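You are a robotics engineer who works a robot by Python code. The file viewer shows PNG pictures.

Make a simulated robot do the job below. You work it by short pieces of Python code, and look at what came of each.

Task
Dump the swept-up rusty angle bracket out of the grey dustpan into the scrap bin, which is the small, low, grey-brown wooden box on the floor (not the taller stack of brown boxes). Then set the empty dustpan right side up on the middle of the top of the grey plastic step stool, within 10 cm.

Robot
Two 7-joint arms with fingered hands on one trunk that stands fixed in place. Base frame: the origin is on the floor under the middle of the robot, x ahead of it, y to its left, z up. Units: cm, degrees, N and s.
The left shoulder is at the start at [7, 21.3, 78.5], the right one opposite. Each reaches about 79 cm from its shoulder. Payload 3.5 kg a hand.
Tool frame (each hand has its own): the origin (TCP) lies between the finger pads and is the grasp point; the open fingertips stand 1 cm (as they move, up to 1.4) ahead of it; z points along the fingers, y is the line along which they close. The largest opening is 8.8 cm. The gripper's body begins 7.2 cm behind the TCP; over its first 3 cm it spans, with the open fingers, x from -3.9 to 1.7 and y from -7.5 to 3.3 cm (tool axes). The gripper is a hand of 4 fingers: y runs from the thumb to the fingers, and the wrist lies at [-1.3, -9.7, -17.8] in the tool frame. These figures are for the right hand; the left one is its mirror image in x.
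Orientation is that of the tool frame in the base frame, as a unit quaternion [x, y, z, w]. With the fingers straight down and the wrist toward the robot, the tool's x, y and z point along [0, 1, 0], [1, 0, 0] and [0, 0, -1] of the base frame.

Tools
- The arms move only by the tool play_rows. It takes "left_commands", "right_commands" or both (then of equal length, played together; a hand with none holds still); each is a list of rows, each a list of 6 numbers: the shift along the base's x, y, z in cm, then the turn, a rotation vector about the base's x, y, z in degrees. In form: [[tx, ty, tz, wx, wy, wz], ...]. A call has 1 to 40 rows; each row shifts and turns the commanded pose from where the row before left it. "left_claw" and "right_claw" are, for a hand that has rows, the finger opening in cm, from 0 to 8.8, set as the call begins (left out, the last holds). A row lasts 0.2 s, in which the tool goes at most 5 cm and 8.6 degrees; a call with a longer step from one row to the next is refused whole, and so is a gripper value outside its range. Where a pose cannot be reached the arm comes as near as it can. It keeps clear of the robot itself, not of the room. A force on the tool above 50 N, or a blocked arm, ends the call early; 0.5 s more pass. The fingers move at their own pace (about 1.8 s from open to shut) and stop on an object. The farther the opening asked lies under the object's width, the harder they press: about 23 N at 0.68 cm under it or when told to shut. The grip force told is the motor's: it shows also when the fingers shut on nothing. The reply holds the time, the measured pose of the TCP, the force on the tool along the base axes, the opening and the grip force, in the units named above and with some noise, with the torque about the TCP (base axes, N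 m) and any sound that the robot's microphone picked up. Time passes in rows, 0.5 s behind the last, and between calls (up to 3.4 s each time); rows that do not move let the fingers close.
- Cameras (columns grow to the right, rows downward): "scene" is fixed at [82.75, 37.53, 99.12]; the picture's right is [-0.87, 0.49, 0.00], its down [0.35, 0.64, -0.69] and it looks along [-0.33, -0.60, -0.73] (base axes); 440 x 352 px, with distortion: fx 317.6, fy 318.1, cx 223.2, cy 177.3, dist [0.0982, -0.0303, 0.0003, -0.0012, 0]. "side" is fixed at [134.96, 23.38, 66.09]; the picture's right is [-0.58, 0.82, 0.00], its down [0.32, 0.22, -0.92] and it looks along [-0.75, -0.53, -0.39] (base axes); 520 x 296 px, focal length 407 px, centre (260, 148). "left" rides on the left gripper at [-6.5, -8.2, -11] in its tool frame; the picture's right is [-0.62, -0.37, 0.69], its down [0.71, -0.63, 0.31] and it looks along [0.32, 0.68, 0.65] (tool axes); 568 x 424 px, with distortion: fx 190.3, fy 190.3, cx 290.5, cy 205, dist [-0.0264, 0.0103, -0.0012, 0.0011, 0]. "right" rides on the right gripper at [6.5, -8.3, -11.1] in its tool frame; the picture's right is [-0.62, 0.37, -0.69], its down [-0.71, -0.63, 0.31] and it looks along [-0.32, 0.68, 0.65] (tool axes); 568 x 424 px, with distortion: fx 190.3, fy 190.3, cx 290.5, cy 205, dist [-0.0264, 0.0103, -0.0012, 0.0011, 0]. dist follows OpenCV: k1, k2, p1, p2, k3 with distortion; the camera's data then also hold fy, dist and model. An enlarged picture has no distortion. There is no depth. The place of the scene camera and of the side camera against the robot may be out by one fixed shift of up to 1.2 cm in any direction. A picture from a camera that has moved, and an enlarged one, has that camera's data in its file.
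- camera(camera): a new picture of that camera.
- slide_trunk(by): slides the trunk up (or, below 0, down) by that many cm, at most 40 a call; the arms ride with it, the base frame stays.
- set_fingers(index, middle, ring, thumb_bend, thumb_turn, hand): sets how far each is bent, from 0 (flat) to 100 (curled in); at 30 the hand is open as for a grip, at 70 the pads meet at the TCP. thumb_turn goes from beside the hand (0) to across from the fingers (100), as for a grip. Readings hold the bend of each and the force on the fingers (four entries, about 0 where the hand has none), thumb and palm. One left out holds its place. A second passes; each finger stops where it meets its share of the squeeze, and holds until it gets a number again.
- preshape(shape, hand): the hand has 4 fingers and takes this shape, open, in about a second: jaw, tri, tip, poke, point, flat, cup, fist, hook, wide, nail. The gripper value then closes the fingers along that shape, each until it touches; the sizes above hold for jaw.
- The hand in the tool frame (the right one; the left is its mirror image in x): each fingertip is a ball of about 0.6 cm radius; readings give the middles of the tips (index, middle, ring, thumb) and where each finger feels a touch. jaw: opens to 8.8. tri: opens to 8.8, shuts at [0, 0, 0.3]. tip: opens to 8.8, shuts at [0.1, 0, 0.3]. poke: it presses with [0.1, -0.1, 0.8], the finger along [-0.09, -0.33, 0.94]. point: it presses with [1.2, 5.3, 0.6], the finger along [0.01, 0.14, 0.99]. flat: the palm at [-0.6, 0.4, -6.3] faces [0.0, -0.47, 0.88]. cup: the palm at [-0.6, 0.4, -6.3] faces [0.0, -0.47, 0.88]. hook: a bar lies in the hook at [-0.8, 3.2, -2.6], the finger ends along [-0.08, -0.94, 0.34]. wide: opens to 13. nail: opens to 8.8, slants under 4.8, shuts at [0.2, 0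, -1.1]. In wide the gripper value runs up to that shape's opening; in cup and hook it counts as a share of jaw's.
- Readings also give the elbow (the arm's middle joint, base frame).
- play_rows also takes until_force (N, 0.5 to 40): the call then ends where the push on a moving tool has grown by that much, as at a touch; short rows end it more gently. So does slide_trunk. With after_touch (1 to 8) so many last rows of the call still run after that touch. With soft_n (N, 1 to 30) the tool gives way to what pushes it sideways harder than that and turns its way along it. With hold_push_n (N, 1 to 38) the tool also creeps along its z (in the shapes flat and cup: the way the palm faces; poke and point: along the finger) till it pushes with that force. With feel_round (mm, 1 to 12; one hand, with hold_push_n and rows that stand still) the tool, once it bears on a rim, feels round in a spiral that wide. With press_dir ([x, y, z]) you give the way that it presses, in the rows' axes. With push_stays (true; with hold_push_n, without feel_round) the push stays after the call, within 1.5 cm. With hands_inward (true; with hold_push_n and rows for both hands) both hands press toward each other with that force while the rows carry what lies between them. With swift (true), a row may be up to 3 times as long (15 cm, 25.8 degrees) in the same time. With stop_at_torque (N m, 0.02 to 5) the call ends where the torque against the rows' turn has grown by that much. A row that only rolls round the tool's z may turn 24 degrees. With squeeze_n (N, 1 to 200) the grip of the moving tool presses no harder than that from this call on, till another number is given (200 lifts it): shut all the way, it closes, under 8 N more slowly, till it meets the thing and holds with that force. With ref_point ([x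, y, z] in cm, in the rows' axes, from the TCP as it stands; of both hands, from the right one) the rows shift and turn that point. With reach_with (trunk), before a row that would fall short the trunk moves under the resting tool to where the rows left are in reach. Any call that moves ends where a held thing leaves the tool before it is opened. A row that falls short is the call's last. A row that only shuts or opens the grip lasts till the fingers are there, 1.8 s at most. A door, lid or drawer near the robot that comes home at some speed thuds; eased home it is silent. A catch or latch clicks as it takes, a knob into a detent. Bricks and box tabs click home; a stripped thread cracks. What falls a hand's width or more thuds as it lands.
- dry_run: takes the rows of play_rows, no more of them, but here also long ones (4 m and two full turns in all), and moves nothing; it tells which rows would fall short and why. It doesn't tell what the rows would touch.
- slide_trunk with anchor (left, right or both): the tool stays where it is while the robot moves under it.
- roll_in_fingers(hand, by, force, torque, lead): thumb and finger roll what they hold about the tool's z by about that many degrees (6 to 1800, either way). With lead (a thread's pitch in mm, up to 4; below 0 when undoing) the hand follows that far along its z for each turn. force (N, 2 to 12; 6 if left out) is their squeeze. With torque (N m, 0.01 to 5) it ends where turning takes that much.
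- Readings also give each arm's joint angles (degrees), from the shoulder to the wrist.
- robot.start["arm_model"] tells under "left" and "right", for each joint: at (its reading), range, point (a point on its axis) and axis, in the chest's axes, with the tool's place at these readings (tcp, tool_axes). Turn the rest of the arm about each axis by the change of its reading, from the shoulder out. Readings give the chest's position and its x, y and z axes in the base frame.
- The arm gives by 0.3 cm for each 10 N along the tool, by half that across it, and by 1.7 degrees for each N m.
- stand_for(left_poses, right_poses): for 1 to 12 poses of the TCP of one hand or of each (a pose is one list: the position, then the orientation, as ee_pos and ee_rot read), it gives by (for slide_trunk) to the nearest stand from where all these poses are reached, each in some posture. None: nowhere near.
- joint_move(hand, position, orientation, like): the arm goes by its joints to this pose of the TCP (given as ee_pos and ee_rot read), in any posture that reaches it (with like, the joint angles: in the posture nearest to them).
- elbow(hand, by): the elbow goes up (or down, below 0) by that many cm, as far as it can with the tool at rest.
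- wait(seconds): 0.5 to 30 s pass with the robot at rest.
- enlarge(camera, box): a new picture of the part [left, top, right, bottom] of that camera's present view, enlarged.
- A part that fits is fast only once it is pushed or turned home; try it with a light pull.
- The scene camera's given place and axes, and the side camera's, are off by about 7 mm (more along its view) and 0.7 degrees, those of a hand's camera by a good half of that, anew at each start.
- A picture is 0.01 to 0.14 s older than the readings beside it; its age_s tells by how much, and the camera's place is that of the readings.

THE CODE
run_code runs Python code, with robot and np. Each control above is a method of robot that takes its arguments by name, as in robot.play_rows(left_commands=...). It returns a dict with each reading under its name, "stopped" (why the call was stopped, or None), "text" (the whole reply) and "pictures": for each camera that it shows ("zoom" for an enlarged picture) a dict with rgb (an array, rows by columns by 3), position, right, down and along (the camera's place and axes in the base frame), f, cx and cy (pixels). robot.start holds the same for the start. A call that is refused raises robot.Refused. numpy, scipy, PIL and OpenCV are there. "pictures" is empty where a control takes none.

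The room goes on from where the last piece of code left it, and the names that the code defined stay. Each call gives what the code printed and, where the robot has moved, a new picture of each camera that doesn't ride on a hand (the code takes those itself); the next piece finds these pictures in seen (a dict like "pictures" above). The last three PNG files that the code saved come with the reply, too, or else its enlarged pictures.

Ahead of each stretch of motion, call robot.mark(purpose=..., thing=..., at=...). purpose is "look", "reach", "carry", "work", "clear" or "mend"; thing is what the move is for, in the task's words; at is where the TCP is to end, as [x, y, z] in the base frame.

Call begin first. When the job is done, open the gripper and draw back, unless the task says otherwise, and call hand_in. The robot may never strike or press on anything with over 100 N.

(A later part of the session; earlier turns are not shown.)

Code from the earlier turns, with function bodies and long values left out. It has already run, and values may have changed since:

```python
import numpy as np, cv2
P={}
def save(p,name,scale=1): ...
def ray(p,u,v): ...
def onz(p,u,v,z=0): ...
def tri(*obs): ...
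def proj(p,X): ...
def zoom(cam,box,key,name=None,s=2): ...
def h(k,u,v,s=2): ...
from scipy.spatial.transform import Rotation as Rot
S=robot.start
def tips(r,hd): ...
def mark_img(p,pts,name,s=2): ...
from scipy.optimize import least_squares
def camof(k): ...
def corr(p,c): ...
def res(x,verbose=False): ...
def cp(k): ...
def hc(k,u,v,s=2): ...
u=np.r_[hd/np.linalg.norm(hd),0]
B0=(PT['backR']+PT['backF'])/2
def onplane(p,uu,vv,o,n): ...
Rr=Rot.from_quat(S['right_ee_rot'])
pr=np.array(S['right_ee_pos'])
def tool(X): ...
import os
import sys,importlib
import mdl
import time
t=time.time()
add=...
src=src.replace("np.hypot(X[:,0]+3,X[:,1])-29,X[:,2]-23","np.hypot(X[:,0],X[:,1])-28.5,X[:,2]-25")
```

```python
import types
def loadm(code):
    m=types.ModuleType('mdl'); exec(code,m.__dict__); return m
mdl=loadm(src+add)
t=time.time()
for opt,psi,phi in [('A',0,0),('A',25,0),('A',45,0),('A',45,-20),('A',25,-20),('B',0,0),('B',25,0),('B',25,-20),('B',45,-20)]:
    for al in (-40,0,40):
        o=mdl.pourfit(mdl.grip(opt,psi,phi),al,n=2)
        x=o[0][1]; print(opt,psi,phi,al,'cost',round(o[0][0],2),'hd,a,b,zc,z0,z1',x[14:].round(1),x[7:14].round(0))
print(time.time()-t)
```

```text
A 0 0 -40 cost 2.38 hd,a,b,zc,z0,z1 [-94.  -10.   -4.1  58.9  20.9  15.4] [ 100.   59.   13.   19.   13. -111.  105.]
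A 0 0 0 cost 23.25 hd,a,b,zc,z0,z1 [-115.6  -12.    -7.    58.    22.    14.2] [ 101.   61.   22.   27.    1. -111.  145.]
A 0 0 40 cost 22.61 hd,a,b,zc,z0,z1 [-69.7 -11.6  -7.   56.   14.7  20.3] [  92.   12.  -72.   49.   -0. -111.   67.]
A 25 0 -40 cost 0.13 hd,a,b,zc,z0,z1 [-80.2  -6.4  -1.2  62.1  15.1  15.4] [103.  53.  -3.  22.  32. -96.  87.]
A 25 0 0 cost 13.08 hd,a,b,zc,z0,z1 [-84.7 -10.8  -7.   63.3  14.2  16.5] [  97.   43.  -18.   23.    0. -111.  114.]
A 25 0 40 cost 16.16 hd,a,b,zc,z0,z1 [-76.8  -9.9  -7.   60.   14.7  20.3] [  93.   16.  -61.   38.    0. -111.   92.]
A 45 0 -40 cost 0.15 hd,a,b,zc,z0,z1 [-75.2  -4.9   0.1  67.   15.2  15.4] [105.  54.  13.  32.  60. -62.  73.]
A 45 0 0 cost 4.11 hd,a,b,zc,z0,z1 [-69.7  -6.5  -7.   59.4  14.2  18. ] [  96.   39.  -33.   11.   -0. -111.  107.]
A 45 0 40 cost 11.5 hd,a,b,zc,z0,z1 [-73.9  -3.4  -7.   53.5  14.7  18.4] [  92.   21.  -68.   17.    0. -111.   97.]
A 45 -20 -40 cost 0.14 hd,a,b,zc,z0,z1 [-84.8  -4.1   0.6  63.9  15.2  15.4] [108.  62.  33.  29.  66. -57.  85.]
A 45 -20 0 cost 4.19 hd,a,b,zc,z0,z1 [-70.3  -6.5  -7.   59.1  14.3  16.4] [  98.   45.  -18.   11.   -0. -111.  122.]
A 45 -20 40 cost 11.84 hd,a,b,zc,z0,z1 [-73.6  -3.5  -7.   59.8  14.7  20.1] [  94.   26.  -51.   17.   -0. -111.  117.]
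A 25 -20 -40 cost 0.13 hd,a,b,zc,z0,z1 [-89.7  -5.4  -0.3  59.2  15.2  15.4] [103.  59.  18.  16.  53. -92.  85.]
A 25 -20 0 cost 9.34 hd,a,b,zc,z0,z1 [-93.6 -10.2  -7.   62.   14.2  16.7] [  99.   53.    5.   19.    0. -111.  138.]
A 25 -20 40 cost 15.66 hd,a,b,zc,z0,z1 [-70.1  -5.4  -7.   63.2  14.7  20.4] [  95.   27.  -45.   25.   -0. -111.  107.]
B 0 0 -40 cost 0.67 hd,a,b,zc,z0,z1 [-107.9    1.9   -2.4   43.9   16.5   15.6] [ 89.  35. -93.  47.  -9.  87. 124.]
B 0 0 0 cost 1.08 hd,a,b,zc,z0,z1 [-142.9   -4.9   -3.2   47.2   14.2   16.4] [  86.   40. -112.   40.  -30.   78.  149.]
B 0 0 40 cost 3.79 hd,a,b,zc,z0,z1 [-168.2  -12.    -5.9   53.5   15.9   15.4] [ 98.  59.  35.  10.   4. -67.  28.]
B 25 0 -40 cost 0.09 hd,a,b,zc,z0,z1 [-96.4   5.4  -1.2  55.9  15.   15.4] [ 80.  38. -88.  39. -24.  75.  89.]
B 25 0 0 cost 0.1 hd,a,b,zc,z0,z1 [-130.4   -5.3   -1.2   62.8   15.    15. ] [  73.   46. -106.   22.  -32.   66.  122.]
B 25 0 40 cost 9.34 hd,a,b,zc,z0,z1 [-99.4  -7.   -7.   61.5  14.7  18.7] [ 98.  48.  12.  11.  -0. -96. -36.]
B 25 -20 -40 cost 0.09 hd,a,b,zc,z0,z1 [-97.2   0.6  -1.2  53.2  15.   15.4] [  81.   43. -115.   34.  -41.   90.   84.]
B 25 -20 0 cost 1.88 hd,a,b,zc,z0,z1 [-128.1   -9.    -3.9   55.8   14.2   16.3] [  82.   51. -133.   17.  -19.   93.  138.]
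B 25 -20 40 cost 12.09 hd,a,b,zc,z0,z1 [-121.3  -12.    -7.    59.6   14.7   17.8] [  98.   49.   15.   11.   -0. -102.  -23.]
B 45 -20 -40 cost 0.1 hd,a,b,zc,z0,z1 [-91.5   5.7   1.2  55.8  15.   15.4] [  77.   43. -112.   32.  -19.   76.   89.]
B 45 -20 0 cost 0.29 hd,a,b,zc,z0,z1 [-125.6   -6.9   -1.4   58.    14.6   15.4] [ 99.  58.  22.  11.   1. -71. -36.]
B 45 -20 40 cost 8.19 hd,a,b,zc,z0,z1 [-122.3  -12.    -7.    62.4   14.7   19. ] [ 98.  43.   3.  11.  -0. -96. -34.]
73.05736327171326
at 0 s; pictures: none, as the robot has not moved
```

```python
t=time.time()
for opt,psi,phi,als in [('A',-4,0,(-35,-45,-55)),('A',-4,12,(-35,-45,-55)),('A',-4,-15,(-35,-45)),('B',-4,0,(0,-20,-40)),('B',-4,15,(0,-20,-40))]:
    g=mdl.grip(opt,psi,phi,s=-6.5,c=(-0.8,0.5,-4.8))
    Rp=mdl.rz(76.9); o=mdl.ik(mdl.B0+Rp@g[0],Rp@g[1],n=4); print('grasp',[(round(a,2),b.round(0)) for a,b in o[:2]])
    for al in als:
        o=mdl.pourfit(g,al,n=2)
        x=o[0][1]; print(opt,psi,phi,al,'cost',round(o[0][0],2),'hd,a,b,zc,z0,z1',x[14:].round(1),x[:7].round(0),x[7:14].round(0))
print(time.time()-t)
```

```text
grasp [(np.float64(0.83), array([ 31.,   6., -59.,  56.,  11.,  53.,  77.,  63.])), (np.float64(0.83), array([ 34.,  13., -48.,  46.,   1.,  48.,  57.,  66.]))]
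A -4 0 -35 cost 3.25 hd,a,b,zc,z0,z1 [-79.6 -11.9  -4.3  63.3  14.8  15.4] [ 90.  28.  13.  44.  50. -72.  93.] [ 100.   58.    7.   31.   -0. -111.  101.]
A -4 0 -45 cost 0.41 hd,a,b,zc,z0,z1 [-83.6  -7.1  -1.6  58.2  16.   15.5] [ 89.  29.  -0.  26.  19. -91. 119.] [ 101.   59.   13.   22.    4. -111.  103.]
A -4 0 -55 cost 0.1 hd,a,b,zc,z0,z1 [-71.9  -4.1  -1.2  63.8  15.1  15.7] [ 80.  28.   9.  27.  42. -75.  89.] [ 98.  58.  10.  31.  29. -96.  66.]
grasp [(np.float64(1.2), array([ 32.,  11., -42.,  49.,  21.,  57.,  69.,  63.])), (np.float64(1.2), array([ 36.,  14., -36.,  51.,  12.,  60.,  55.,  63.]))]
A -4 12 -35 cost 3.4 hd,a,b,zc,z0,z1 [-67.8 -10.6  -6.3  64.6  14.7  15.7] [ 83.  19.   9.  42.  68. -71.  72.] [  98.   47.  -11.   32.    0. -111.   84.]
A -4 12 -45 cost 0.75 hd,a,b,zc,z0,z1 [-76.2  -7.6  -2.1  60.9  14.9  15.5] [ 82.  22.  -8.  27.  31. -93. 103.] [  99.   54.   -2.   25.    0. -111.   94.]
A -4 12 -55 cost 0.1 hd,a,b,zc,z0,z1 [-71.9  -4.2  -1.2  57.9  15.2  15.7] [ 82.  22. -11.  25.  43. -92.  87.] [ 107.   49.  -11.   33.   37. -103.   58.]
grasp [(np.float64(1.4), array([ 37.,  -3., -85.,  82., -35.,  65.,  60.,  55.])), (np.float64(1.4), array([ 29.,  11., -71.,  40., -10.,  40.,  73.,  67.]))]
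A -4 -15 -35 cost 1.96 hd,a,b,zc,z0,z1 [-99.   -9.3  -3.7  55.1  19.8  15.4] [ 91.  34.  12.  14.   1. -95. 151.] [  98.   60.   34.   13.   13. -111.  118.]
A -4 -15 -45 cost 0.09 hd,a,b,zc,z0,z1 [-88.7  -6.5  -1.2  54.6  15.1  15.5] [ 90.  32.  13.  21.  40. -85. 104.] [ 104.   59.   18.   17.   35. -111.   83.]
grasp [(np.float64(0.78), array([  77.,   30.,  -32.,   48.,  -46.,  -59., -166.,   47.])), (np.float64(0.78), array([ 62.,  32.,  18.,  24.,  57., -67., 109.,  50.]))]
B -4 0 0 cost 0.09 hd,a,b,zc,z0,z1 [-135.7   -4.6   -1.2   52.6   15.    15. ] [  72.   23. -116.   27.  -32.   44.  138.] [ 82.  43. -98.  30. -31.  76. 138.]
B -4 0 -20 cost 0.1 hd,a,b,zc,z0,z1 [-118.     0.1   -1.2   47.8   15.    16.3] [  77.   27. -116.   22.  -26.   52.  126.] [ 88.  43. -95.  29. -25.  80. 127.]
B -4 0 -40 cost 0.09 hd,a,b,zc,z0,z1 [-100.7    2.5   -1.2   49.4   15.    15.4] [  73.   25. -109.   27.  -21.   62.  110.] [ 83.  39. -85.  39. -20.  92. 109.]
grasp [(np.float64(1.28), array([  72.,   35.,  -18.,   34.,  -42.,  -86., -166.,   44.])), (np.float64(1.28), array([ 65.,  28.,  -6.,  26.,  36., -89., 126.,  46.]))]
B -4 15 0 cost 0.09 hd,a,b,zc,z0,z1 [-132.1    1.2   -0.9   48.2   15.    15. ] [ 85.  41.  57.  17.  15. -14. -30.] [ 89.  63.  78.  16.   6. -41. -19.]
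B -4 15 -20 cost 0.1 hd,a,b,zc,z0,z1 [-115.7    3.3   -0.    47.    15.    16.3] [ 79.  27. -92.  23. -22.  39. 105.] [ 92.  47. -78.  22. -27.  63. 114.]
B -4 15 -40 cost 0.08 hd,a,b,zc,z0,z1 [-96.8   5.9  -1.2  48.6  15.   15.4] [ 77.  29. -85.  21. -21.  52.  88.] [ 85.  46. -67.  24. -24.  78.  96.]
40.959381341934204
at 0 s; pictures: none, as the robot has not moved
```

```python
from scipy.interpolate import PchipInterpolator
from scipy.spatial.transform import Slerp
rx,ry,rz=mdl.rx,mdl.ry,mdl.rz
def rows_from(poses,start):
    rows=[]; p,R=start
    for pn,Rn in poses:
        rows.append([float(v) for v in np.r_[pn-p,np.degrees(Rot.from_matrix(Rn@R.T).as_rotvec())]]); p,R=pn,Rn
    return rows
def cur(r): return np.array(r['right_ee_pos'],float),Rot.from_quat(r['right_ee_rot']).as_matrix()
G=mdl.grip('B',-4,18,s=-5,c=(-0.8,0.2,-5.0))
HP=np.array([-5,0,4.45])
def pan_at(hp,hd,th=0):
    Rp=rz(hd)@ry(th); return np.array(hp,float)-Rp@HP,Rp
def toolp(pan,g=None):
    g=g or G; return pan[0]+pan[1]@g[0],pan[1]@g[1]
grasp=toolp((mdl.B0,rz(76.9))); print(grasp)
LIP=np.r_[mdl.BC-3.5*mdl.BS-0.5*mdl.BL,15.0]; HDP=-124
pour=[mdl.panpose(HDP,0,th,LIP,0) for th in (10,25,40,55,70)]
hp=[p+R@HP for p,R in pour]; print(np.array(hp))
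keys=[pan_at(mdl.B0+rz(76.9)@HP,76.9),pan_at([32,-49,12],72,-3),pan_at([35,-47,20],45,-3),pan_at([40,-47,28],10,-3),pan_at([46,-48,29],-25,-3),pan_at([53,-49,28],-60,-3),pan_at([60,-51,26],-95,-2)]+pour
back=[pour[2],pan_at([60,-52,32],-110,10),pan_at([59,-43,33],-75,0),pan_at([59,-30,33],-35,0),pan_at([61,-16,31],-5,0),pan_at([61.5,-13.6,26.7],0,0)]
DZ=np.array([0,0,31.0])
st=cur(S)
def appr(t):
    # yaw +167 while going over the handle
    Rg=grasp[1]; Rt=rz(-166.9)@Rg
    Rm=Slerp([0,1],Rot.from_matrix([st[1],Rt]))(t).as_matrix()
    return st[0]+(grasp[0]+DZ+[0,0,12]-st[0])*t, rz(166.9*t)@Rm
poses=[appr(t) for t in np.linspace(0,1,7)[1:]]+[(toolp(k)[0]+DZ,toolp(k)[1]) for k in keys+back]
r=robot.dry_run(right_commands=rows_from(poses[:18],st)); print(r)
```

```text
(array([ 29.51, -50.8 ,  -0.3 ]), array([[-0.21, -0.93, -0.32],
       [-0.98,  0.22,  0.  ],
       [ 0.07,  0.31, -0.95]]))
[[ 63.08 -56.13  23.98]
 [ 61.29 -58.78  30.23]
 [ 58.67 -62.67  35.44]
 [ 55.38 -67.55  39.26]
 [ 51.64 -73.08  41.42]]
{'stopped': None, 'text': 'right hand would fall short: row 7 (row 7: joint 7 at its end (1 is at the shoulder); short by 0.9 cm and 0.0 degrees; another posture of the arm reaches the last pose; with reach_with the robot looks for a place from which the rows are in reach)\nright fingertips at the last pose, as now bent (base frame): [[58.7, -73.3, 72.9], [58.6, -73.6, 71.6], [58.2, -74.2, 70.3], [52.3, -65.8, 71.4]]', 'right hand would fall short': 'row 7 (row 7: joint 7 at its end (1 is at the shoulder); short by 0.9 cm and 0.0 degrees; another posture of the arm reaches the last pose; with reach_with the robot looks for a place from which the rows are in reach)', 'right fingertips at the last pose, as now bent (base frame)': [[58.7, -73.3, 72.9], [58.6, -73.6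, 71.6], [58.2, -74.2, 70.3], [52.3, -65.8, 71.4]], 'pictures': {}}
at 0 s; pictures: scene, side
```

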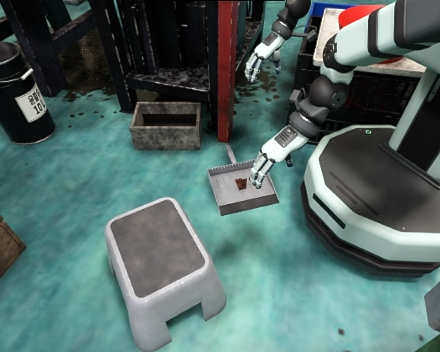

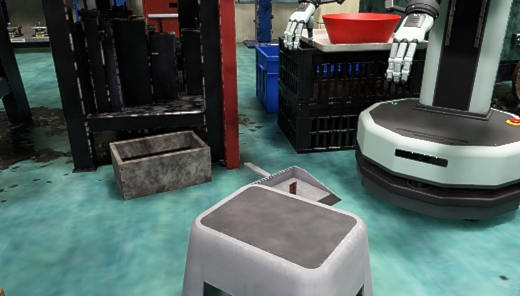

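```python
def manifold(p,R,zc,n=30,seed=1):
    g=np.random.default_rng(seed); out=[]
    for i in range(n):
        x0=g.uniform(np.maximum(mdl.rng[:,0],[0,-23,-147,2,-84,-115,-172]),np.minimum(mdl.rng[:,1],[130,100,147,100,84,115,172]))
        def f(q):
            pf,Rf,J=mdl.fk(q,zc); return np.r_[pf-p,mdl.rerr(Rf,R)*0.3]
        s=least_squares(f,x0,bounds=(mdl.rng[:,0],mdl.rng[:,1]),max_nfev=60,x_scale=10)
        if s.cost<0.005:
            pf,Rf,J=mdl.fk(s.x,zc); d=mdl.armclear(pf,Rf,J)
            out.append((s.x,J[3],{k:round(float(v.min()),1) for k,v in d.items() if k in('post','base','bin','crate')}))
    out.sort(key=lambda a:a[0][2]); return out
for phi,zc in ((18,47.5),(18,44),(8,47.5),(8,44)):
    g=mdl.grip('B',-4,phi,s=-5,c=(-0.8,0.2,-5.0)); p,R=toolp((mdl.B0,rz(76.9)),g)
    print(phi,zc); last=None
    for q,e,d in manifold(p,R,zc,40):
        if last is None or abs(q[2]-last)>7: print('  ',q.round(0),e.round(0),d); last=q[2]
```

```text
18 47.5
   [ 60.  30.  -6.  22.   4. -94. 157.] [ 28. -36.  32.] {'post': 10.4, 'crate': 22.0, 'bin': 3.6, 'base': 9.8}
18 44
   [ 75.  31. -16.  41. -16. -87. 172.] [ 30. -37.  35.] {'post': 10.4, 'crate': 22.4, 'bin': 3.6, 'base': 9.6}
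   [ 69.  27.  -9.  33.  35. -91. 128.] [ 30. -35.  32.] {'post': 10.4, 'crate': 22.7, 'bin': 3.6, 'base': 8.0}
   [  54.   38.    9.    7.  -48. -109. -157.] [ 24. -39.  28.] {'post': 10.4, 'crate': 20.9, 'bin': 3.6, 'base': 6.2}
8 47.5
   [  71.   32.  -19.   38.  -36.  -74. -171.] [ 29. -38.  37.] {'post': 9.8, 'crate': 22.0, 'bin': 3.7, 'base': 12.3}
   [ 75.  31. -11.  46.  -1. -73. 161.] [ 31. -37.  38.] {'post': 9.8, 'crate': 22.4, 'bin': 3.7, 'base': 13.0}
   [ 72.  31.   1.  41.  31. -74. 135.] [ 30. -36.  37.] {'post': 9.8, 'crate': 22.5, 'bin': 3.7, 'base': 12.2}
   [  48.   38.    9.    2.  -52.  -97. -154.] [ 23. -39.  30.] {'post': 9.8, 'crate': 20.4, 'bin': 3.6, 'base': 8.6}
8 44
   [  74.   33.  -29.   37.  -61.  -72. -151.] [ 29. -39.  35.] {'post': 9.8, 'crate': 21.9, 'bin': 3.7, 'base': 9.8}
   [  68.   37.  -22.   27.  -69.  -78. -142.] [ 27. -40.  33.] {'post': 9.8, 'crate': 21.4, 'bin': 3.7, 'base': 9.1}
   [ 85.  30. -14.  57.   5. -70. 155.] [ 32. -37.  39.] {'post': 9.8, 'crate': 22.7, 'bin': 3.7, 'base': 11.7}
   [ 59.  26.  -3.  14.  73. -93.  93.] [ 28. -34.  28.] {'post': 9.8, 'crate': 22.4, 'bin': 3.7, 'base': 5.7}
   [ 65.  28.   5.  23.  71. -82.  96.] [ 29. -35.  30.] {'post': 9.8, 'crate': 22.6, 'bin': 3.7, 'base': 7.1}
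   [  53.   41.   13.    6.  -72. -103. -135.] [ 23. -40.  28.] {'post': 8.8, 'crate': 20.2, 'bin': 3.7, 'base': 6.5}
at 0 s; pictures: none, as the robot has not moved
```

```python
def plan_test(phi,dz,yaw=0):
    g=mdl.grip('B',-4,phi,s=-5,c=(-0.8,0.2,-5.0))
    DZ=np.array([0,0,dz]); gr=toolp((mdl.B0,rz(76.9)),g)
    Rt=rz(-166.9)@gr[1]; sl=Slerp([0,1],Rot.from_matrix([st[1],Rt]))
    path=PchipInterpolator([0,0.5,1],[st[0],[36,-40,st[0][2]],gr[0]+DZ+[0,0,9]])
    A=[(path(t),rz(166.9*t)@sl(t).as_matrix()) for t in np.linspace(0,1,5)[1:]]
    Bk=[(toolp(k,g)[0]+DZ,toolp(k,g)[1]) for k in keys+back]
    return A,Bk
for phi,dz in ((10,34),(13,34)):
    A,Bk=plan_test(phi,dz)
    print(phi,dz,robot.dry_run(right_commands=rows_from(A+Bk,st))['text'])
```

```text
10 34 right hand would fall short: row 16, 18, 19, 20, 21 (row 16: the arm is stretched; short by 4.1 cm and 9.0 degrees; another posture of the arm reaches the last pose; with reach_with the robot looks for a place from which the rows are in reach)
right fingertips at the last pose, as now bent (base frame): [[59.7, -8.0, 56.6], [61.1, -7.9, 56.4], [62.6, -7.9, 56.6], [60.3, -17.8, 54.9]]
13 34 right hand would fall short: row 16 (row 16: the arm is stretched; short by 2.3 cm and 5.0 degrees; another posture of the arm reaches the last pose; with reach_with the robot looks for a place from which the rows are in reach)
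right fingertips at the last pose, as now bent (base frame): [[59.7, -7.8, 56.9], [61.1, -7.7, 56.7], [62.6, -7.7, 56.9], [60.3, -17.5, 54.7]]
at 0 s; pictures: scene, side
```

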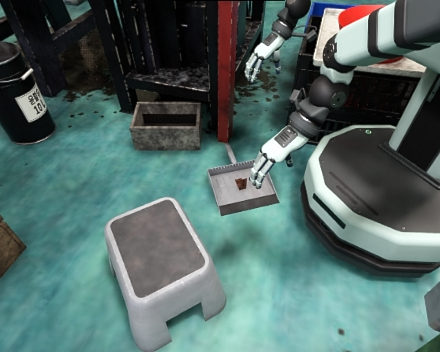

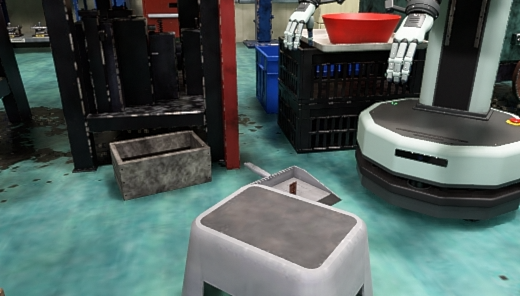

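```python
G=mdl.grip('B',-4,13,s=-5,c=(-0.8,0.2,-5.0)); grasp=toolp((mdl.B0,rz(76.9)))
def show(r,hd='right'):
    for k in ['stopped','time']+[k for k in r if k.startswith(hd) or k in('chest position','sound','sounds') or 'heard' in k]: print(k,':',r[k])
robot.mark(purpose='reach',thing='grey dustpan',at=[float(v) for v in grasp[0].round(1)])
r=robot.preshape(shape='hook',hand='right'); print(r['text'])
r=robot.slide_trunk(by=-34); print(r['text'])
```

```text
time: 1.6
left_ee_pos: [48.91, -1.78, 47.57]
left_ee_rot: [0.707, 0.707, 0.0, -0.002]
left_wrist_force: [-0.9, 0.5, 0.0]
left_ft_torque: [0.0, -0.01, 0.01]
left_grip_width: 8.75
left_grip_force: 0.1
left_shape: jaw
left_bend: [30.0, 30.0, 30.0, 30.0, 97.0]
left_finger forces: [0.1, 0.1, 0.1, 0.0, 0.0, 0.1]
left_fingertips: [[-0.46, 4.84, 0.15], [0.91, 5.01, 0.34], [2.36, 4.95, 0.02], [-0.02, -5.05, 0.17]]
left_joint angles: [109.0, -5.2, 51.9, 99.9, 56.7, 23.6, 14.2]
left_elbow: [35.11, 16.41, 86.24]
right_ee_pos: [27.26, -37.08, 47.77]
right_ee_rot: [0.707, 0.707, 0.001, -0.001]
right_wrist_force: [-0.2, 0.1, 0.8]
right_ft_torque: [-0.04, 0.01, 0.02]
right_grip_width: 4.0
right_grip_force: 0.2
right_shape: hook
right_bend: [58.0, 50.0, 53.0, 34.0, 11.0]
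right_finger forces: [0.0, 0.1, 0.0, 0.0, 0.0, 0.1]
right_fingertips: [[0.66, 2.87, -1.3], [-0.91, 3.36, -0.81], [-2.36, 2.94, -1.13], [4.18, 4.13, -3.52]]
right_joint angles: [121.7, 36.2, -57.1, 144.0, -75.2, 26.3, -88.0]
right_elbow: [26.74, -40.71, 88.82]
trunk travel left (down, up): [-34.8, 49.2]
chest position: [0.16, -0.23, 78.57]
chest axes: [[1.0, 0.0, -0.0027], [0.0, 1.0, 0.0017], [0.0027, -0.0017, 1.0]]
time: 6.3
left_ee_pos: [48.82, -1.66, 13.64]
left_ee_rot: [0.707, 0.707, 0.0, -0.002]
left_wrist_force: [0.0, 0.0, 0.7]
left_ft_torque: [-0.04, 0.0, 0.01]
left_grip_width: 8.75
left_grip_force: 0.0
left_shape: jaw
left_bend: [30.0, 30.0, 30.0, 30.0, 97.0]
left_finger forces: [0.0, 0.0, 0.1, 0.1, 0.1, 0.1]
left_fingertips: [[-0.46, 4.84, 0.15], [0.91, 5.01, 0.34], [2.36, 4.95, 0.02], [-0.02, -5.05, 0.17]]
left_joint angles: [108.7, -5.3, 51.9, 99.6, 56.8, 23.8, 14.0]
left_elbow: [35.14, 16.13, 52.41]
right_ee_pos: [27.17, -37.02, 13.79]
right_ee_rot: [0.707, 0.707, 0.001, -0.001]
right_wrist_force: [0.3, -0.7, 0.0]
right_ft_torque: [0.0, -0.01, 0.02]
right_grip_width: 4.0
right_grip_force: 0.1
right_shape: hook
right_bend: [59.0, 53.0, 58.0, 73.0, 14.0]
right_finger forces: [0.0, 0.0, 0.0, 0.0, 0.1, 0.1]
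right_fingertips: [[0.72, 2.81, -1.38], [-0.96, 3.05, -0.9], [-2.43, 2.58, -1.28], [4.19, 4.05, -3.45]]
right_joint angles: [121.5, 36.1, -57.0, 143.8, -75.1, 26.3, -87.7]
right_elbow: [26.94, -40.43, 54.8]
trunk travel left (down, up): [-0.8, 83.2]
chest position: [0.21, -0.11, 44.6]
chest axes: [[1.0, 0.0, -0.0027], [0.0, 1.0, 0.0017], [0.0027, -0.0017, 1.0]]
at 6 s; pictures: scene, side
```

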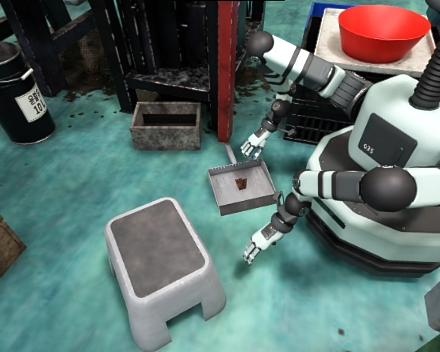

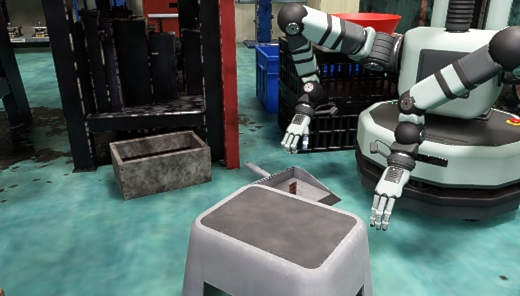

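```python
r1=r
zoom('side',[268,100,328,160],'si_h2'); zoom('scene',[232,118,282,168],'sc_h2'); zoom('right',[250,120,500,350],'r_h2')
```

```text
at 6 s; pictures: si_h2.png, sc_h2.png, r_h2.png
```

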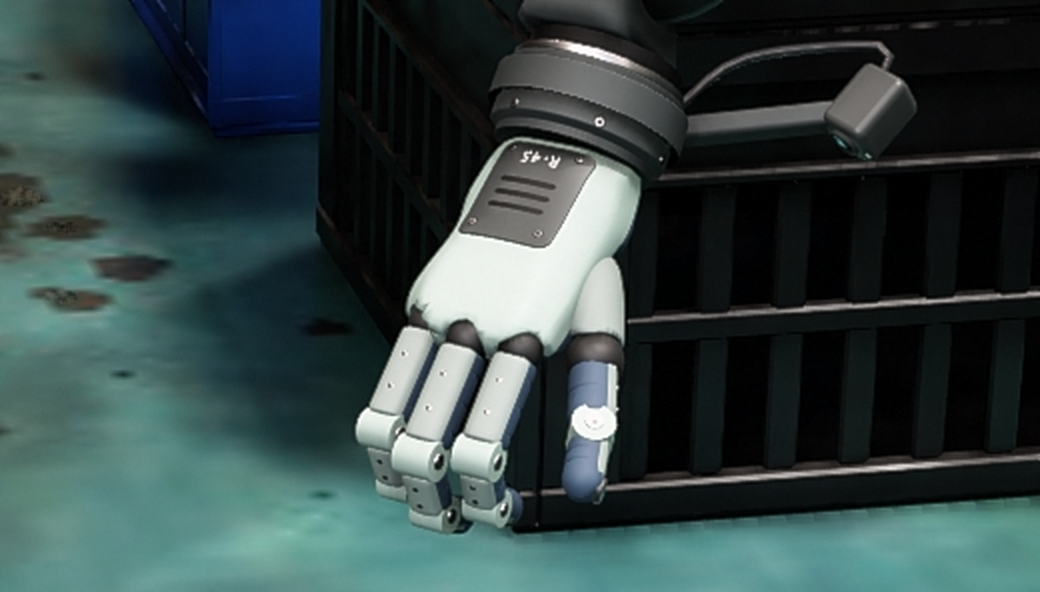

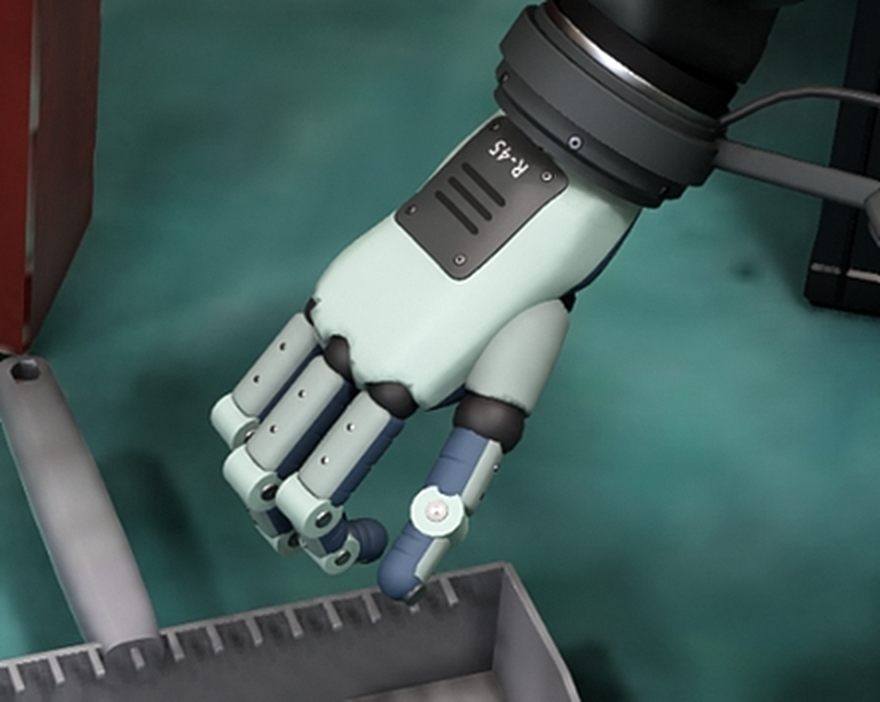

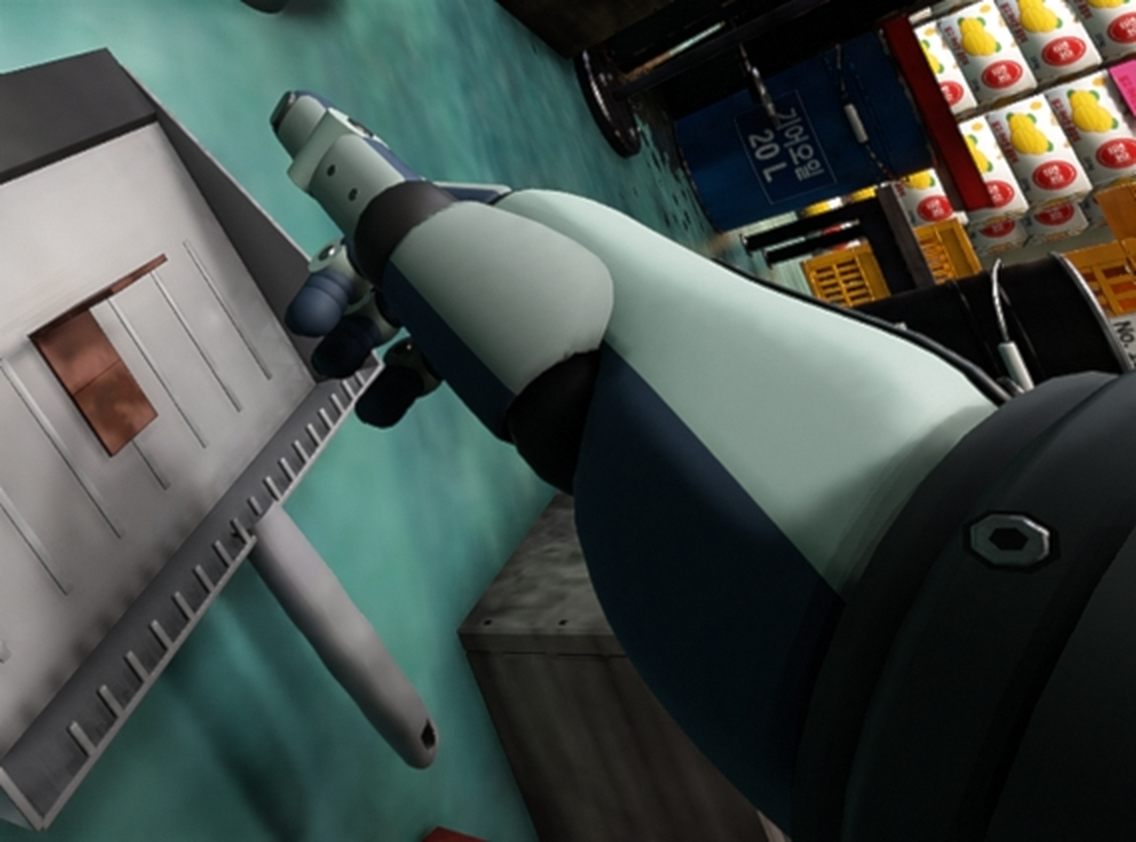

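```python
Rr=Rot.from_quat(r1['right_ee_rot']); pr=np.array(r1['right_ee_pos'])
for nme,obs in [('tMCP',[('si_h2',595,350),('sc_h2',490,420),('r_h2',405,228)]),('tIP',[('si_h2',594,422),('sc_h2',436,511)]),('ttip',[('si_h2',583,482),('sc_h2',402,580)]),
  ('iMCP',[('si_h2',520,352),('sc_h2',394,400)]),('iPIP',[('si_h2',498,463),('sc_h2',322,519)]),('iDIP',[('si_h2',505,509),('sc_h2',343,558)]),('mPIP',[('si_h2',438,461),('sc_h2',268,492)]),('mDIP',[('si_h2',452,516),('sc_h2',291,541)]),('itip',[('sc_h2',368,540),('r_h2',312,310)]),('tbase',[('r_h2',565,415),('sc_h2',548,315)])]:
    X,e=tri(*[hc(*o) for o in obs]); print(nme,tool(X),e)
print('hole',tri(hc('r_h2',429,734),hc('sc_h2',25,371),hc('si_hd',190,128),hc('r_handle',557,638)))
print('backF',tri(hc('r_h2',384,364),hc('sc_bin',587,615),hc('r_pan',964,372)))
print('backR',tri(hc('r_h2',42,828),hc('sc_h2',511,563),hc('r_pan',483,783)))
print('lipF',tri(hc('r_h2',106,48),hc('sc_st',677,133),hc('r_pan',686,53)))
print('b2',tri(hc('r_h2',458,634),hc('sc_bin',531,337),hc('si_bin',738,205)))
# handle radius from silhouette rays against assumed axis
def axdist(o,d,a,b):
    nn=np.cross(d,b); nn/=np.linalg.norm(nn); t=np.linalg.lstsq(np.c_[b,-d],o-a,rcond=None)[0][0]; return round(float((o-a)@nn),2),round(float(t),1)
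a0=B0+[0,0,4.1]; bb=-u+np.array([0,0,0.07]); bb/=np.linalg.norm(bb)
for k,pts_ in (('r_h2',[(252,562),(281,507),(293,620),(335,578),(335,673),(380,640),(380,732),(420,703)]),('sc_h2',[(97,640),(158,620),(62,565),(128,540),(30,490),(97,470),(5,420),(62,395)]),('si_hd',[(500,270),(450,392),(400,207),(340,335),(280,145),(220,255)])):
    print(k,[axdist(*ray(*hc(k,*p_)),a0,bb) for p_ in pts_])
```

```text
tMCP [ 2.64  0.6  -6.33] [0.13, 0.11, 0.04]
tIP [ 3.98  3.07 -5.1 ] [0.0, 0.0]
ttip [ 4.38  4.29 -3.54] [0.05, 0.05]
iMCP [ 1.09  2.69 -6.67] [0.07, 0.07]
iPIP [ 1.72  5.12 -3.89] [0.01, 0.01]
iDIP [ 1.57  4.24 -1.95] [0.02, 0.02]
mPIP [-0.09  5.71 -3.71] [0.02, 0.02]
mDIP [-0.02  4.9  -1.57] [0.0, 0.0]
itip [ 0.77  3.   -1.58] [0.16, 0.16]
tbase [ 0.98 -2.14 -7.9 ] [0.33, 0.33]
hole (array([ 29.64, -56.15,   5.97]), [0.21, 0.09, 0.07, 0.09])
backF (array([ 43.98, -47.91,   4.92]), [0.25, 0.15, 0.15])
backR (array([ 20.38, -42.36,   4.91]), [0.24, 0.19, 0.06])
lipF (array([ 48.79, -27.07,   0.18]), [0.12, 0.04, 0.08])
b2 (array([ 37.36, -65.25,   8.24]), [6.58, 3.13, 3.62])
r_h2 [(0.92, 1.5), (-1.3, 0.4), (0.97, 4.5), (-1.4, 4.2), (0.87, 7.4), (-1.42, 7.6), (0.81, 10.7), (-1.24, 11.0)]
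sc_h2 [(-0.74, 0.9), (1.21, 0.7), (-0.88, 4.2), (1.29, 4.1), (-0.95, 7.5), (1.23, 7.2), (-0.87, 10.6), (1.1, 10.7)]
si_hd [(1.32, 4.1), (-0.94, 3.7), (1.41, 6.8), (-1.06, 6.5), (1.31, 9.9), (-0.92, 9.9)]
at 6 s; pictures: none, as the robot has not moved
```

```python
mdl.CH[:]=r1['chest position']
def grip2(psi,phi,s,c,yaw=0):
    Rb=np.diag([-1.,1,-1]); R=rz(yaw)@ry(4)@rx(phi)@ry(-psi)@Rb   # psi relative to the handle's own axis
    return np.array([s,0,4.35-0.07*s])-R@np.array(c),R
def follow(poses,q,zc,w=0.02):
    out=[]
    for p,R in poses:
        qp=q.copy()
        def f(x):
            pf,Rf,J=mdl.fk(x,zc); return np.r_[pf-p,mdl.rerr(Rf,R)*0.3,w*0.1*(x-qp)]
        s=least_squares(f,np.clip(q,mdl.rng[:,0]+.01,mdl.rng[:,1]-.01),bounds=(mdl.rng[:,0],mdl.rng[:,1]),x_scale=10,max_nfev=40); q=s.x
        pf,Rf,J=mdl.fk(q,zc); d=mdl.armclear(pf,Rf,J)
        out.append((q.copy(),np.linalg.norm(s.fun[:6]),{k:round(float(v.min()),1) for k,v in d.items() if k in('post','base','bin','stool')},np.linalg.norm(J[5]-J[1])))
    return out
for psi,phi,s in ((-7,13,-5.5),(-7,18,-5.5),(0,13,-5.5)):
    g=grip2(psi,phi,s,(-0.8,1.0,-4.3))
    print(psi,phi,s)
    for hd,al,a,b in ((-124,0,0,-3.5),(-135,0,0,-3.5),(-135,0,-2,-3.5),(-145,0,0,-3.5),(-125,-15,0,-3),(-115,-25,0,-2.5)):
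        ye=13.8*np.tan(np.radians(al)); line=[]
        for th in (20,45,55,65,75):
            pp,Rp=mdl.panpose(hd,al,th,np.r_[mdl.BC+a*mdl.BL+b*mdl.BS,15],ye); p,R=toolp((pp,Rp),g)
            W=p+R@[-1.3,-9.7,-17.8]; sh=np.array([7,-21.2,44.6]); seg=sh+np.linspace(0,1,30)[:,None]*(W-sh)
            line.append((round(float(np.linalg.norm(W-sh)),1),round(float(mdl.sd(seg,mdl.BOX['post']).min()),1)))
        print('  ',hd,al,a,b,line)
```

```text
-7 13 -5.5
   -124 0 0 -3.5 [(53.8, 19.5), (55.6, 10.4), (57.3, 6.3), (59.3, 2.6), (61.7, -0.7)]
   -135 0 0 -3.5 [(57.2, 21.4), (56.4, 12.7), (56.9, 8.5), (57.8, 4.3), (59.1, 0.6)]
   -135 0 -2 -3.5 [(55.3, 21.1), (54.5, 12.1), (55.1, 7.8), (56.1, 3.5), (57.5, -0.5)]
   -145 0 0 -3.5 [(60.7, 22.4), (57.6, 14.7), (57.0, 10.5), (56.9, 6.3), (57.2, 2.1)]
   -125 -15 0 -3 [(56.4, 19.8), (55.0, 11.3), (55.1, 7.3), (55.7, 3.4), (56.7, 0.0)]
   -115 -25 0 -2.5 [(55.4, 18.2), (54.4, 9.7), (54.7, 5.9), (55.4, 2.2), (56.4, -0.7)]
-7 18 -5.5
   -124 0 0 -3.5 [(53.1, 19.8), (54.6, 10.9), (56.1, 6.9), (58.0, 3.0), (60.3, -0.1)]
   -135 0 0 -3.5 [(56.6, 21.8), (55.5, 13.5), (55.9, 9.3), (56.7, 5.2), (58.0, 1.1)]
   -135 0 -2 -3.5 [(54.6, 21.6), (53.6, 12.9), (54.1, 8.6), (55.0, 4.2), (56.3, 0.5)]
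   -145 0 0 -3.5 [(60.2, 22.9), (56.9, 15.5), (56.3, 11.5), (56.0, 7.3), (56.3, 3.1)]
   -125 -15 0 -3 [(55.8, 20.1), (54.2, 12.0), (54.3, 8.1), (54.8, 4.2), (55.6, 0.5)]
   -115 -25 0 -2.5 [(54.8, 18.4), (53.7, 10.3), (53.9, 6.6), (54.5, 3.0), (55.5, -0.3)]
0 13 -5.5
   -124 0 0 -3.5 [(53.6, 20.6), (55.3, 11.2), (57.0, 6.9), (59.1, 2.9), (61.5, -0.5)]
   -135 0 0 -3.5 [(57.3, 22.3), (56.3, 13.6), (56.7, 9.1), (57.7, 4.7), (59.0, 0.7)]
   -135 0 -2 -3.5 [(55.3, 22.2), (54.4, 13.0), (54.9, 8.4), (55.9, 3.8), (57.4, -0.4)]
   -145 0 0 -3.5 [(61.1, 23.3), (57.7, 15.4), (57.0, 11.2), (56.8, 6.7), (57.1, 2.2)]
   -125 -15 0 -3 [(56.1, 20.8), (54.4, 12.1), (54.5, 7.9), (55.1, 3.7), (56.1, 0.2)]
   -115 -25 0 -2.5 [(54.8, 19.3), (53.6, 10.5), (53.8, 6.4), (54.5, 2.5), (55.5, -0.8)]
at 6 s; pictures: none, as the robot has not moved
```

```python
G=grip2(-6,13,-5.5,(-0.8,1.0,-4.3)); HP=np.array([-5.5,0,4.73])
def wr(pan,g=None):
    p,R=toolp(pan,g); W=p+R@[-1.3,-9.7,-17.8]; sh=np.array([7,-21.2,44.6]); seg=sh+np.linspace(0,1,30)[:,None]*(W-sh)
    return W.round(1),round(float(np.linalg.norm(W-sh)),1),round(float(mdl.sd(seg,mdl.BOX['post']).min()),1),{k:round(float(v.min()),1) for k,v in mdl.panclear(*pan).items() if v.min()<12}
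LIP=np.r_[mdl.BC+0.0*mdl.BL-3.0*mdl.BS,15.0]; print(LIP)
TH=[5,20,35,50,60,70,80]; HD=[-112,-120,-127,-140,-152,-166,-180]
pour=[mdl.panpose(hd,0,th,LIP,0) for hd,th in zip(HD,TH)]
for k,th in zip(pour,TH): print(th,(k[0]+k[1]@HP).round(1),wr(k))
st=cur(r1); gr=toolp((B0,rz(76.9)))
Rt=rz(-166.9)@gr[1]; sl=Slerp([0,1],Rot.from_matrix([st[1],Rt]))
path=PchipInterpolator([0,0.5,1],[st[0],[36,-41,13],gr[0]+[0,0,8]])
A=[(path(t),rz(166.9*t)@sl(t).as_matrix()) for t in np.linspace(0,1,5)[1:]]
keys=[(B0,rz(76.9)),pan_at([32,-49,12],72,-3),pan_at([35,-47,20],45,-3),pan_at([40,-47,28],10,-3),pan_at([46,-48,29],-25,-3),pan_at([51,-49,28],-60,-3),pan_at([56,-51,26],-90,-2)]+pour
back=[pour[4],pour[2],pan_at([58,-52,32],-105,10),pan_at([57,-43,33],-75,0),pan_at([57,-30,33],-35,0),pan_at([60,-16,31],-5,0),pan_at([61,-13.6,27],0,0)]
poses=A+[toolp(k) for k in keys+back]
print(len(poses)); print(robot.dry_run(right_commands=rows_from(poses[:18],st))['text'])
for i,o in enumerate(follow(poses,np.array(r1['right_joint angles']),44.6)): print(i+1,o[0].round(0),round(o[1],1),o[2],round(o[3],1))
```

```text
[ 49.12 -77.81  15.  ]
5 [ 59.  -53.3  22.1] (array([ 45.3, -51.5,  32.3]), 50.3, 20.5, {'post': 11.3, 'upr': 10.6, 'shelf': 10.8, 'bin': 2.3})
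20 [ 61.  -57.2  28.7] (array([ 46.3, -55.8,  37.6]), 52.8, 18.4, {'post': 11.0, 'upr': 11.8, 'bin': 2.3})
35 [ 60.8 -62.3  34.4] (array([ 45.1, -60.8,  41.4]), 55.0, 14.8, {'post': 11.2, 'bin': 2.3})
50 [ 59.6 -69.   38.7] (array([ 43.6, -64.9,  43.4]), 57.0, 11.4, {'bin': 2.3})
60 [ 57.4 -73.4  40.7] (array([ 41.9, -66.4,  43.7]), 57.1, 9.5, {'shelf': 11.5, 'bin': 2.3})
70 [ 53.8 -76.6  42. ] (array([ 40.1, -66.2,  43.1]), 55.9, 8.4, {'shelf': 8.8, 'bin': 2.3})
80 [ 49.1 -77.8  42.4] (array([ 38.4, -64.4,  41.6]), 53.5, 8.1, {'shelf': 6.5, 'bin': 2.3})
25
every row is in reach
right fingertips at the last pose, as now bent (base frame): [[51.6, -80.1, 44.0], [52.0, -80.6, 42.4], [51.7, -80.0, 40.9], [49.3, -80.7, 47.6]]
1 [116.  30. -53. 113. -77.  -4. -84.] 0.0 {'post': 8.6, 'stool': 23.8, 'bin': 22.5, 'base': 15.4} 35.4
2 [106.  38. -39.  72. -84. -39. -81.] 0.0 {'post': 4.6, 'stool': 23.3, 'bin': 16.6, 'base': 14.6} 46.4
3 [  96.   47.   -5.   51.  -58.  -91. -112.] 0.0 {'post': 9.3, 'stool': 25.0, 'bin': 10.2, 'base': 13.5} 52.9
4 [  80.   39.  -20.   32.  -84.  -95. -123.] 0.0 {'post': 9.9, 'stool': 23.2, 'bin': 6.5, 'base': 11.7} 52.5
5 [  65.   37.  -12.   21.  -55.  -92. -148.] 0.0 {'post': 9.9, 'stool': 23.1, 'bin': 3.8, 'base': 8.7} 56.3
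6 [  82.   38.  -19.   37.  -72.  -93. -133.] 0.0 {'post': 11.4, 'stool': 22.8, 'bin': 6.1, 'base': 12.2} 53.5
7 [ 102.   48.   -6.   51.  -53. -103. -123.] 0.0 {'post': 8.8, 'stool': 26.3, 'bin': 12.0, 'base': 14.0} 53.4
8 [ 120.   60.    5.   55.  -33. -101. -104.] 0.0 {'post': 5.5, 'stool': 24.6, 'bin': 15.4, 'base': 14.9} 54.1
9 [130.  64.   3.  61. -24. -78. -87.] 0.0 {'post': 3.6, 'stool': 18.7, 'bin': 16.5, 'base': 15.2} 53.3
10 [144.  65.  -7.  77. -12. -42. -75.] 0.0 {'post': 4.7, 'stool': 16.2, 'bin': 18.1, 'base': 15.7} 49.6
11 [137.  62.   2.  81.  -4. -13. -57.] 0.0 {'post': 8.0, 'stool': 18.0, 'bin': 19.9, 'base': 15.6} 48.5
12 [119.  59.  14.  75.  -2.   2. -35.] 0.0 {'post': 10.1, 'stool': 16.9, 'bin': 18.8, 'base': 15.0} 50.3
13 [122.  61.  20.  65.   0.  -9. -23.] 0.0 {'post': 8.4, 'stool': 21.1, 'bin': 20.6, 'base': 15.0} 52.8
14 [121.  65.  27.  55.  -1. -18. -13.] 0.0 {'post': 5.7, 'stool': 26.2, 'bin': 21.8, 'base': 14.9} 55.0
15 [115.  66.  36.  43.  -4. -18.   1.] 0.0 {'post': 3.9, 'stool': 33.8, 'bin': 23.3, 'base': 14.5} 57.0
16 [114.  69.  40.  42.  -3. -10.   8.] 0.0 {'post': 2.2, 'stool': 39.2, 'bin': 24.9, 'base': 14.4} 57.1
17 [118.  75.  43.  50.  -3.   7.  10.] 0.0 {'post': 0.4, 'stool': 43.0, 'bin': 26.1, 'base': 14.3} 55.8
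18 [121.  83.  45.  62.  -7.  28.   9.] 0.0 {'post': -0.5, 'stool': 41.9, 'bin': 24.9, 'base': 13.9} 53.4
19 [114.  69.  41.  42.  -3. -10.   7.] 0.0 {'post': 2.2, 'stool': 39.2, 'bin': 24.9, 'base': 14.4} 57.1
20 [121.  65.  28.  55.  -0. -18. -14.] 0.0 {'post': 5.7, 'stool': 26.2, 'bin': 21.8, 'base': 14.8} 55.0
21 [143.  63.   9.  81.   8. -11. -41.] 0.0 {'post': 8.4, 'stool': 19.6, 'bin': 25.1, 'base': 15.9} 48.6
22 [146.  59.   5.  87.   2. -23. -60.] 0.0 {'post': 10.5, 'stool': 11.4, 'bin': 28.8, 'base': 16.5} 46.8
23 [129.  48.  17.  78. -12. -49. -71.] 0.0 {'post': 14.4, 'stool': 6.8, 'bin': 35.5, 'base': 16.3} 49.3
24 [106.  28.  38.  53. -16. -71. -76.] 0.0 {'post': 24.5, 'stool': 4.7, 'bin': 42.2, 'base': 14.9} 55.1
25 [ 95.  20.  43.  38. -15. -78. -80.] 0.0 {'post': 28.5, 'stool': 0.7, 'bin': 41.8, 'base': 13.7} 57.3
at 6 s; pictures: scene, side
```

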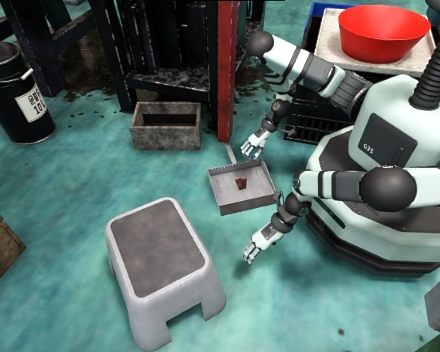

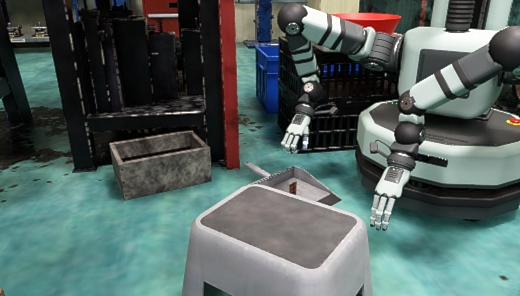

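```python
def timed(fn,vmax=3.5,wmax=7.5,ramp=3,N=400):
    # resample the path fn(t), t in 0..1, into rows with eased start and end
    ts=np.linspace(0,1,N); Ps=[fn(t) for t in ts]
    ds=np.array([max(np.linalg.norm(b[0]-a[0])/vmax,np.degrees(Rot.from_matrix(b[1]@a[1].T).magnitude())/wmax) for a,b in zip(Ps,Ps[1:])])
    s=np.r_[0,np.cumsum(ds)]; n=max(2,int(np.ceil(s[-1])))
    while True:
        i=np.arange(n); v=np.minimum(1,np.minimum(i+1,n-i)/(ramp+1))
        if v.sum()>=s[-1]: break
        n+=1
    return [fn(t) for t in np.interp(np.cumsum(v)/v.sum()*s[-1],s,ts)]
def state(r):
    q=np.array(r['right_joint angles']); p,R,J=mdl.fk(q,r['chest position'][2]); d=mdl.armclear(p,R,J)
    print('stop',r['stopped'],'t',r['time'],'pos',r['right_ee_pos'],'q',q,'elbow',r['right_elbow'],'chest',r['chest position'])
    print('F',r['right_wrist_force'],'T',r['right_ft_torque'],'w',r['right_grip_width'],'gf',r['right_grip_force'],'bend',r['right_bend'],'ff',r['right_finger forces'])
    print('tips',r['right_fingertips']); print('clear',{k:round(float(v.min()),1) for k,v in d.items()})
    known=('stopped','text','time','pictures','chest','trunk','left_','right_ee','right_wrist','right_ft','right_grip','right_shape','right_bend','right_finger f','right_fingertips','right_joint','right_elbow')
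    for k in r:
        if not k.startswith(known): print(k,':',r[k])
G=grip2(-6,13,-5.2,(-0.8,1.2,-3.9)); HP=np.array([-5.2,0,4.71])
gr=toolp((B0,rz(76.9))); side=np.array([-u[1],u[0],0])  # toward the robot
pre=gr[0]+[0,0,7]+0.5*side
st=cur(r1); Rt=rz(-166.9)@gr[1]; sl=Slerp([0,1],Rot.from_matrix([st[1],Rt]))
path=PchipInterpolator([0,0.45,0.8,1],[st[0],[36,-39,13.5],[32.5,-46.5,11.5],pre])
A=timed(lambda t:(path(t),rz(166.9*t)@sl(t).as_matrix()))
fo=follow(A,np.array(r1['right_joint angles']),44.6); print(len(A),[o[2]['post'] for o in fo],[round(o[1],1) for o in fo])
dr=robot.dry_run(right_commands=rows_from(A+[gr],st)); print(dr['text'])
if 'every row' in dr['text'] and min(o[2]['post'] for o in fo)>4:
    robot.mark(purpose='reach',thing='grey dustpan',at=[float(v) for v in gr[0].round(1)])
    r=robot.play_rows(right_commands=rows_from(A,st)); state(r); print(pre,mdl.rerr(cur(r)[1],gr[1]))
    rr=robot.camera(camera='right'); P['r_3']=rr['pictures']['right']
    ax=[B0+u*s_+[0,0,4.35-0.07*s_] for s_ in (0,-4,-8,-12)]
    mark_img(P['r_3'],ax,'m1.png'); zoom('side',[225,110,345,205],'si_3'); zoom('scene',[185,105,285,190],'sc_3')
```

```text
26 [16.5, 17.0, 16.8, 15.0, 13.0, 11.2, 9.5, 8.0, 6.8, 5.9, 5.5, 5.5, 5.7, 5.9, 6.0, 6.1, 6.4, 6.9, 7.5, 8.2, 8.9, 9.5, 10.0, 10.3, 10.7, 10.3] [np.float64(0.0), np.float64(0.0), np.float64(0.0), np.float64(0.0), np.float64(0.0), np.float64(0.0), np.float64(0.0), np.float64(0.0), np.float64(0.0), np.float64(0.0), np.float64(0.0), np.float64(0.0), np.float64(0.0), np.float64(0.0), np.float64(0.0), np.float64(0.0), np.float64(0.0), np.float64(0.0), np.float64(0.0), np.float64(0.0), np.float64(0.0), np.float64(0.0), np.float64(0.0), np.float64(0.0), np.float64(0.0), np.float64(0.0)]
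every row is in reach
right fingertips at the last pose, as now bent (base frame): [[28.6, -51.5, 3.0], [28.5, -50.0, 2.3], [29.4, -48.6, 2.3], [27.3, -54.4, 5.9]]
stop None t 12.6 pos [30.71, -51.62, 7.75] q [  83.5   31.1  -38.    41.8  -77.3  -78.7 -135.5] elbow [30.82, -37.84, 39.5] chest [0.21, -0.06, 44.56]
F [0.2, -0.3, -0.1] T [0.01, -0.01, 0.04] w 4.0 gf 0.1 bend [59.0, 53.0, 58.0, 73.0, 14.0] ff [0.0, 0.1, 0.1, 0.1, 0.0, 0.0]
tips [[0.72, 2.81, -1.38], [-0.96, 3.05, -0.9], [-2.43, 2.58, -1.28], [4.19, 4.05, -3.45]]
clear {'post': 10.3, 'upr': 19.7, 'shelf': 21.4, 'crate': 22.4, 'stool': 23.0, 'bin': 6.4, 'base': 12.3, 'floor': 6.2}
right joints allow a turn about the tool's z of : [360.0, -30.0]
[ 30.51 -51.58   7.84] [0.32 0.07 0.27]
at 13 s; pictures: scene, side, m1.png, si_3.png, sc_3.png
```

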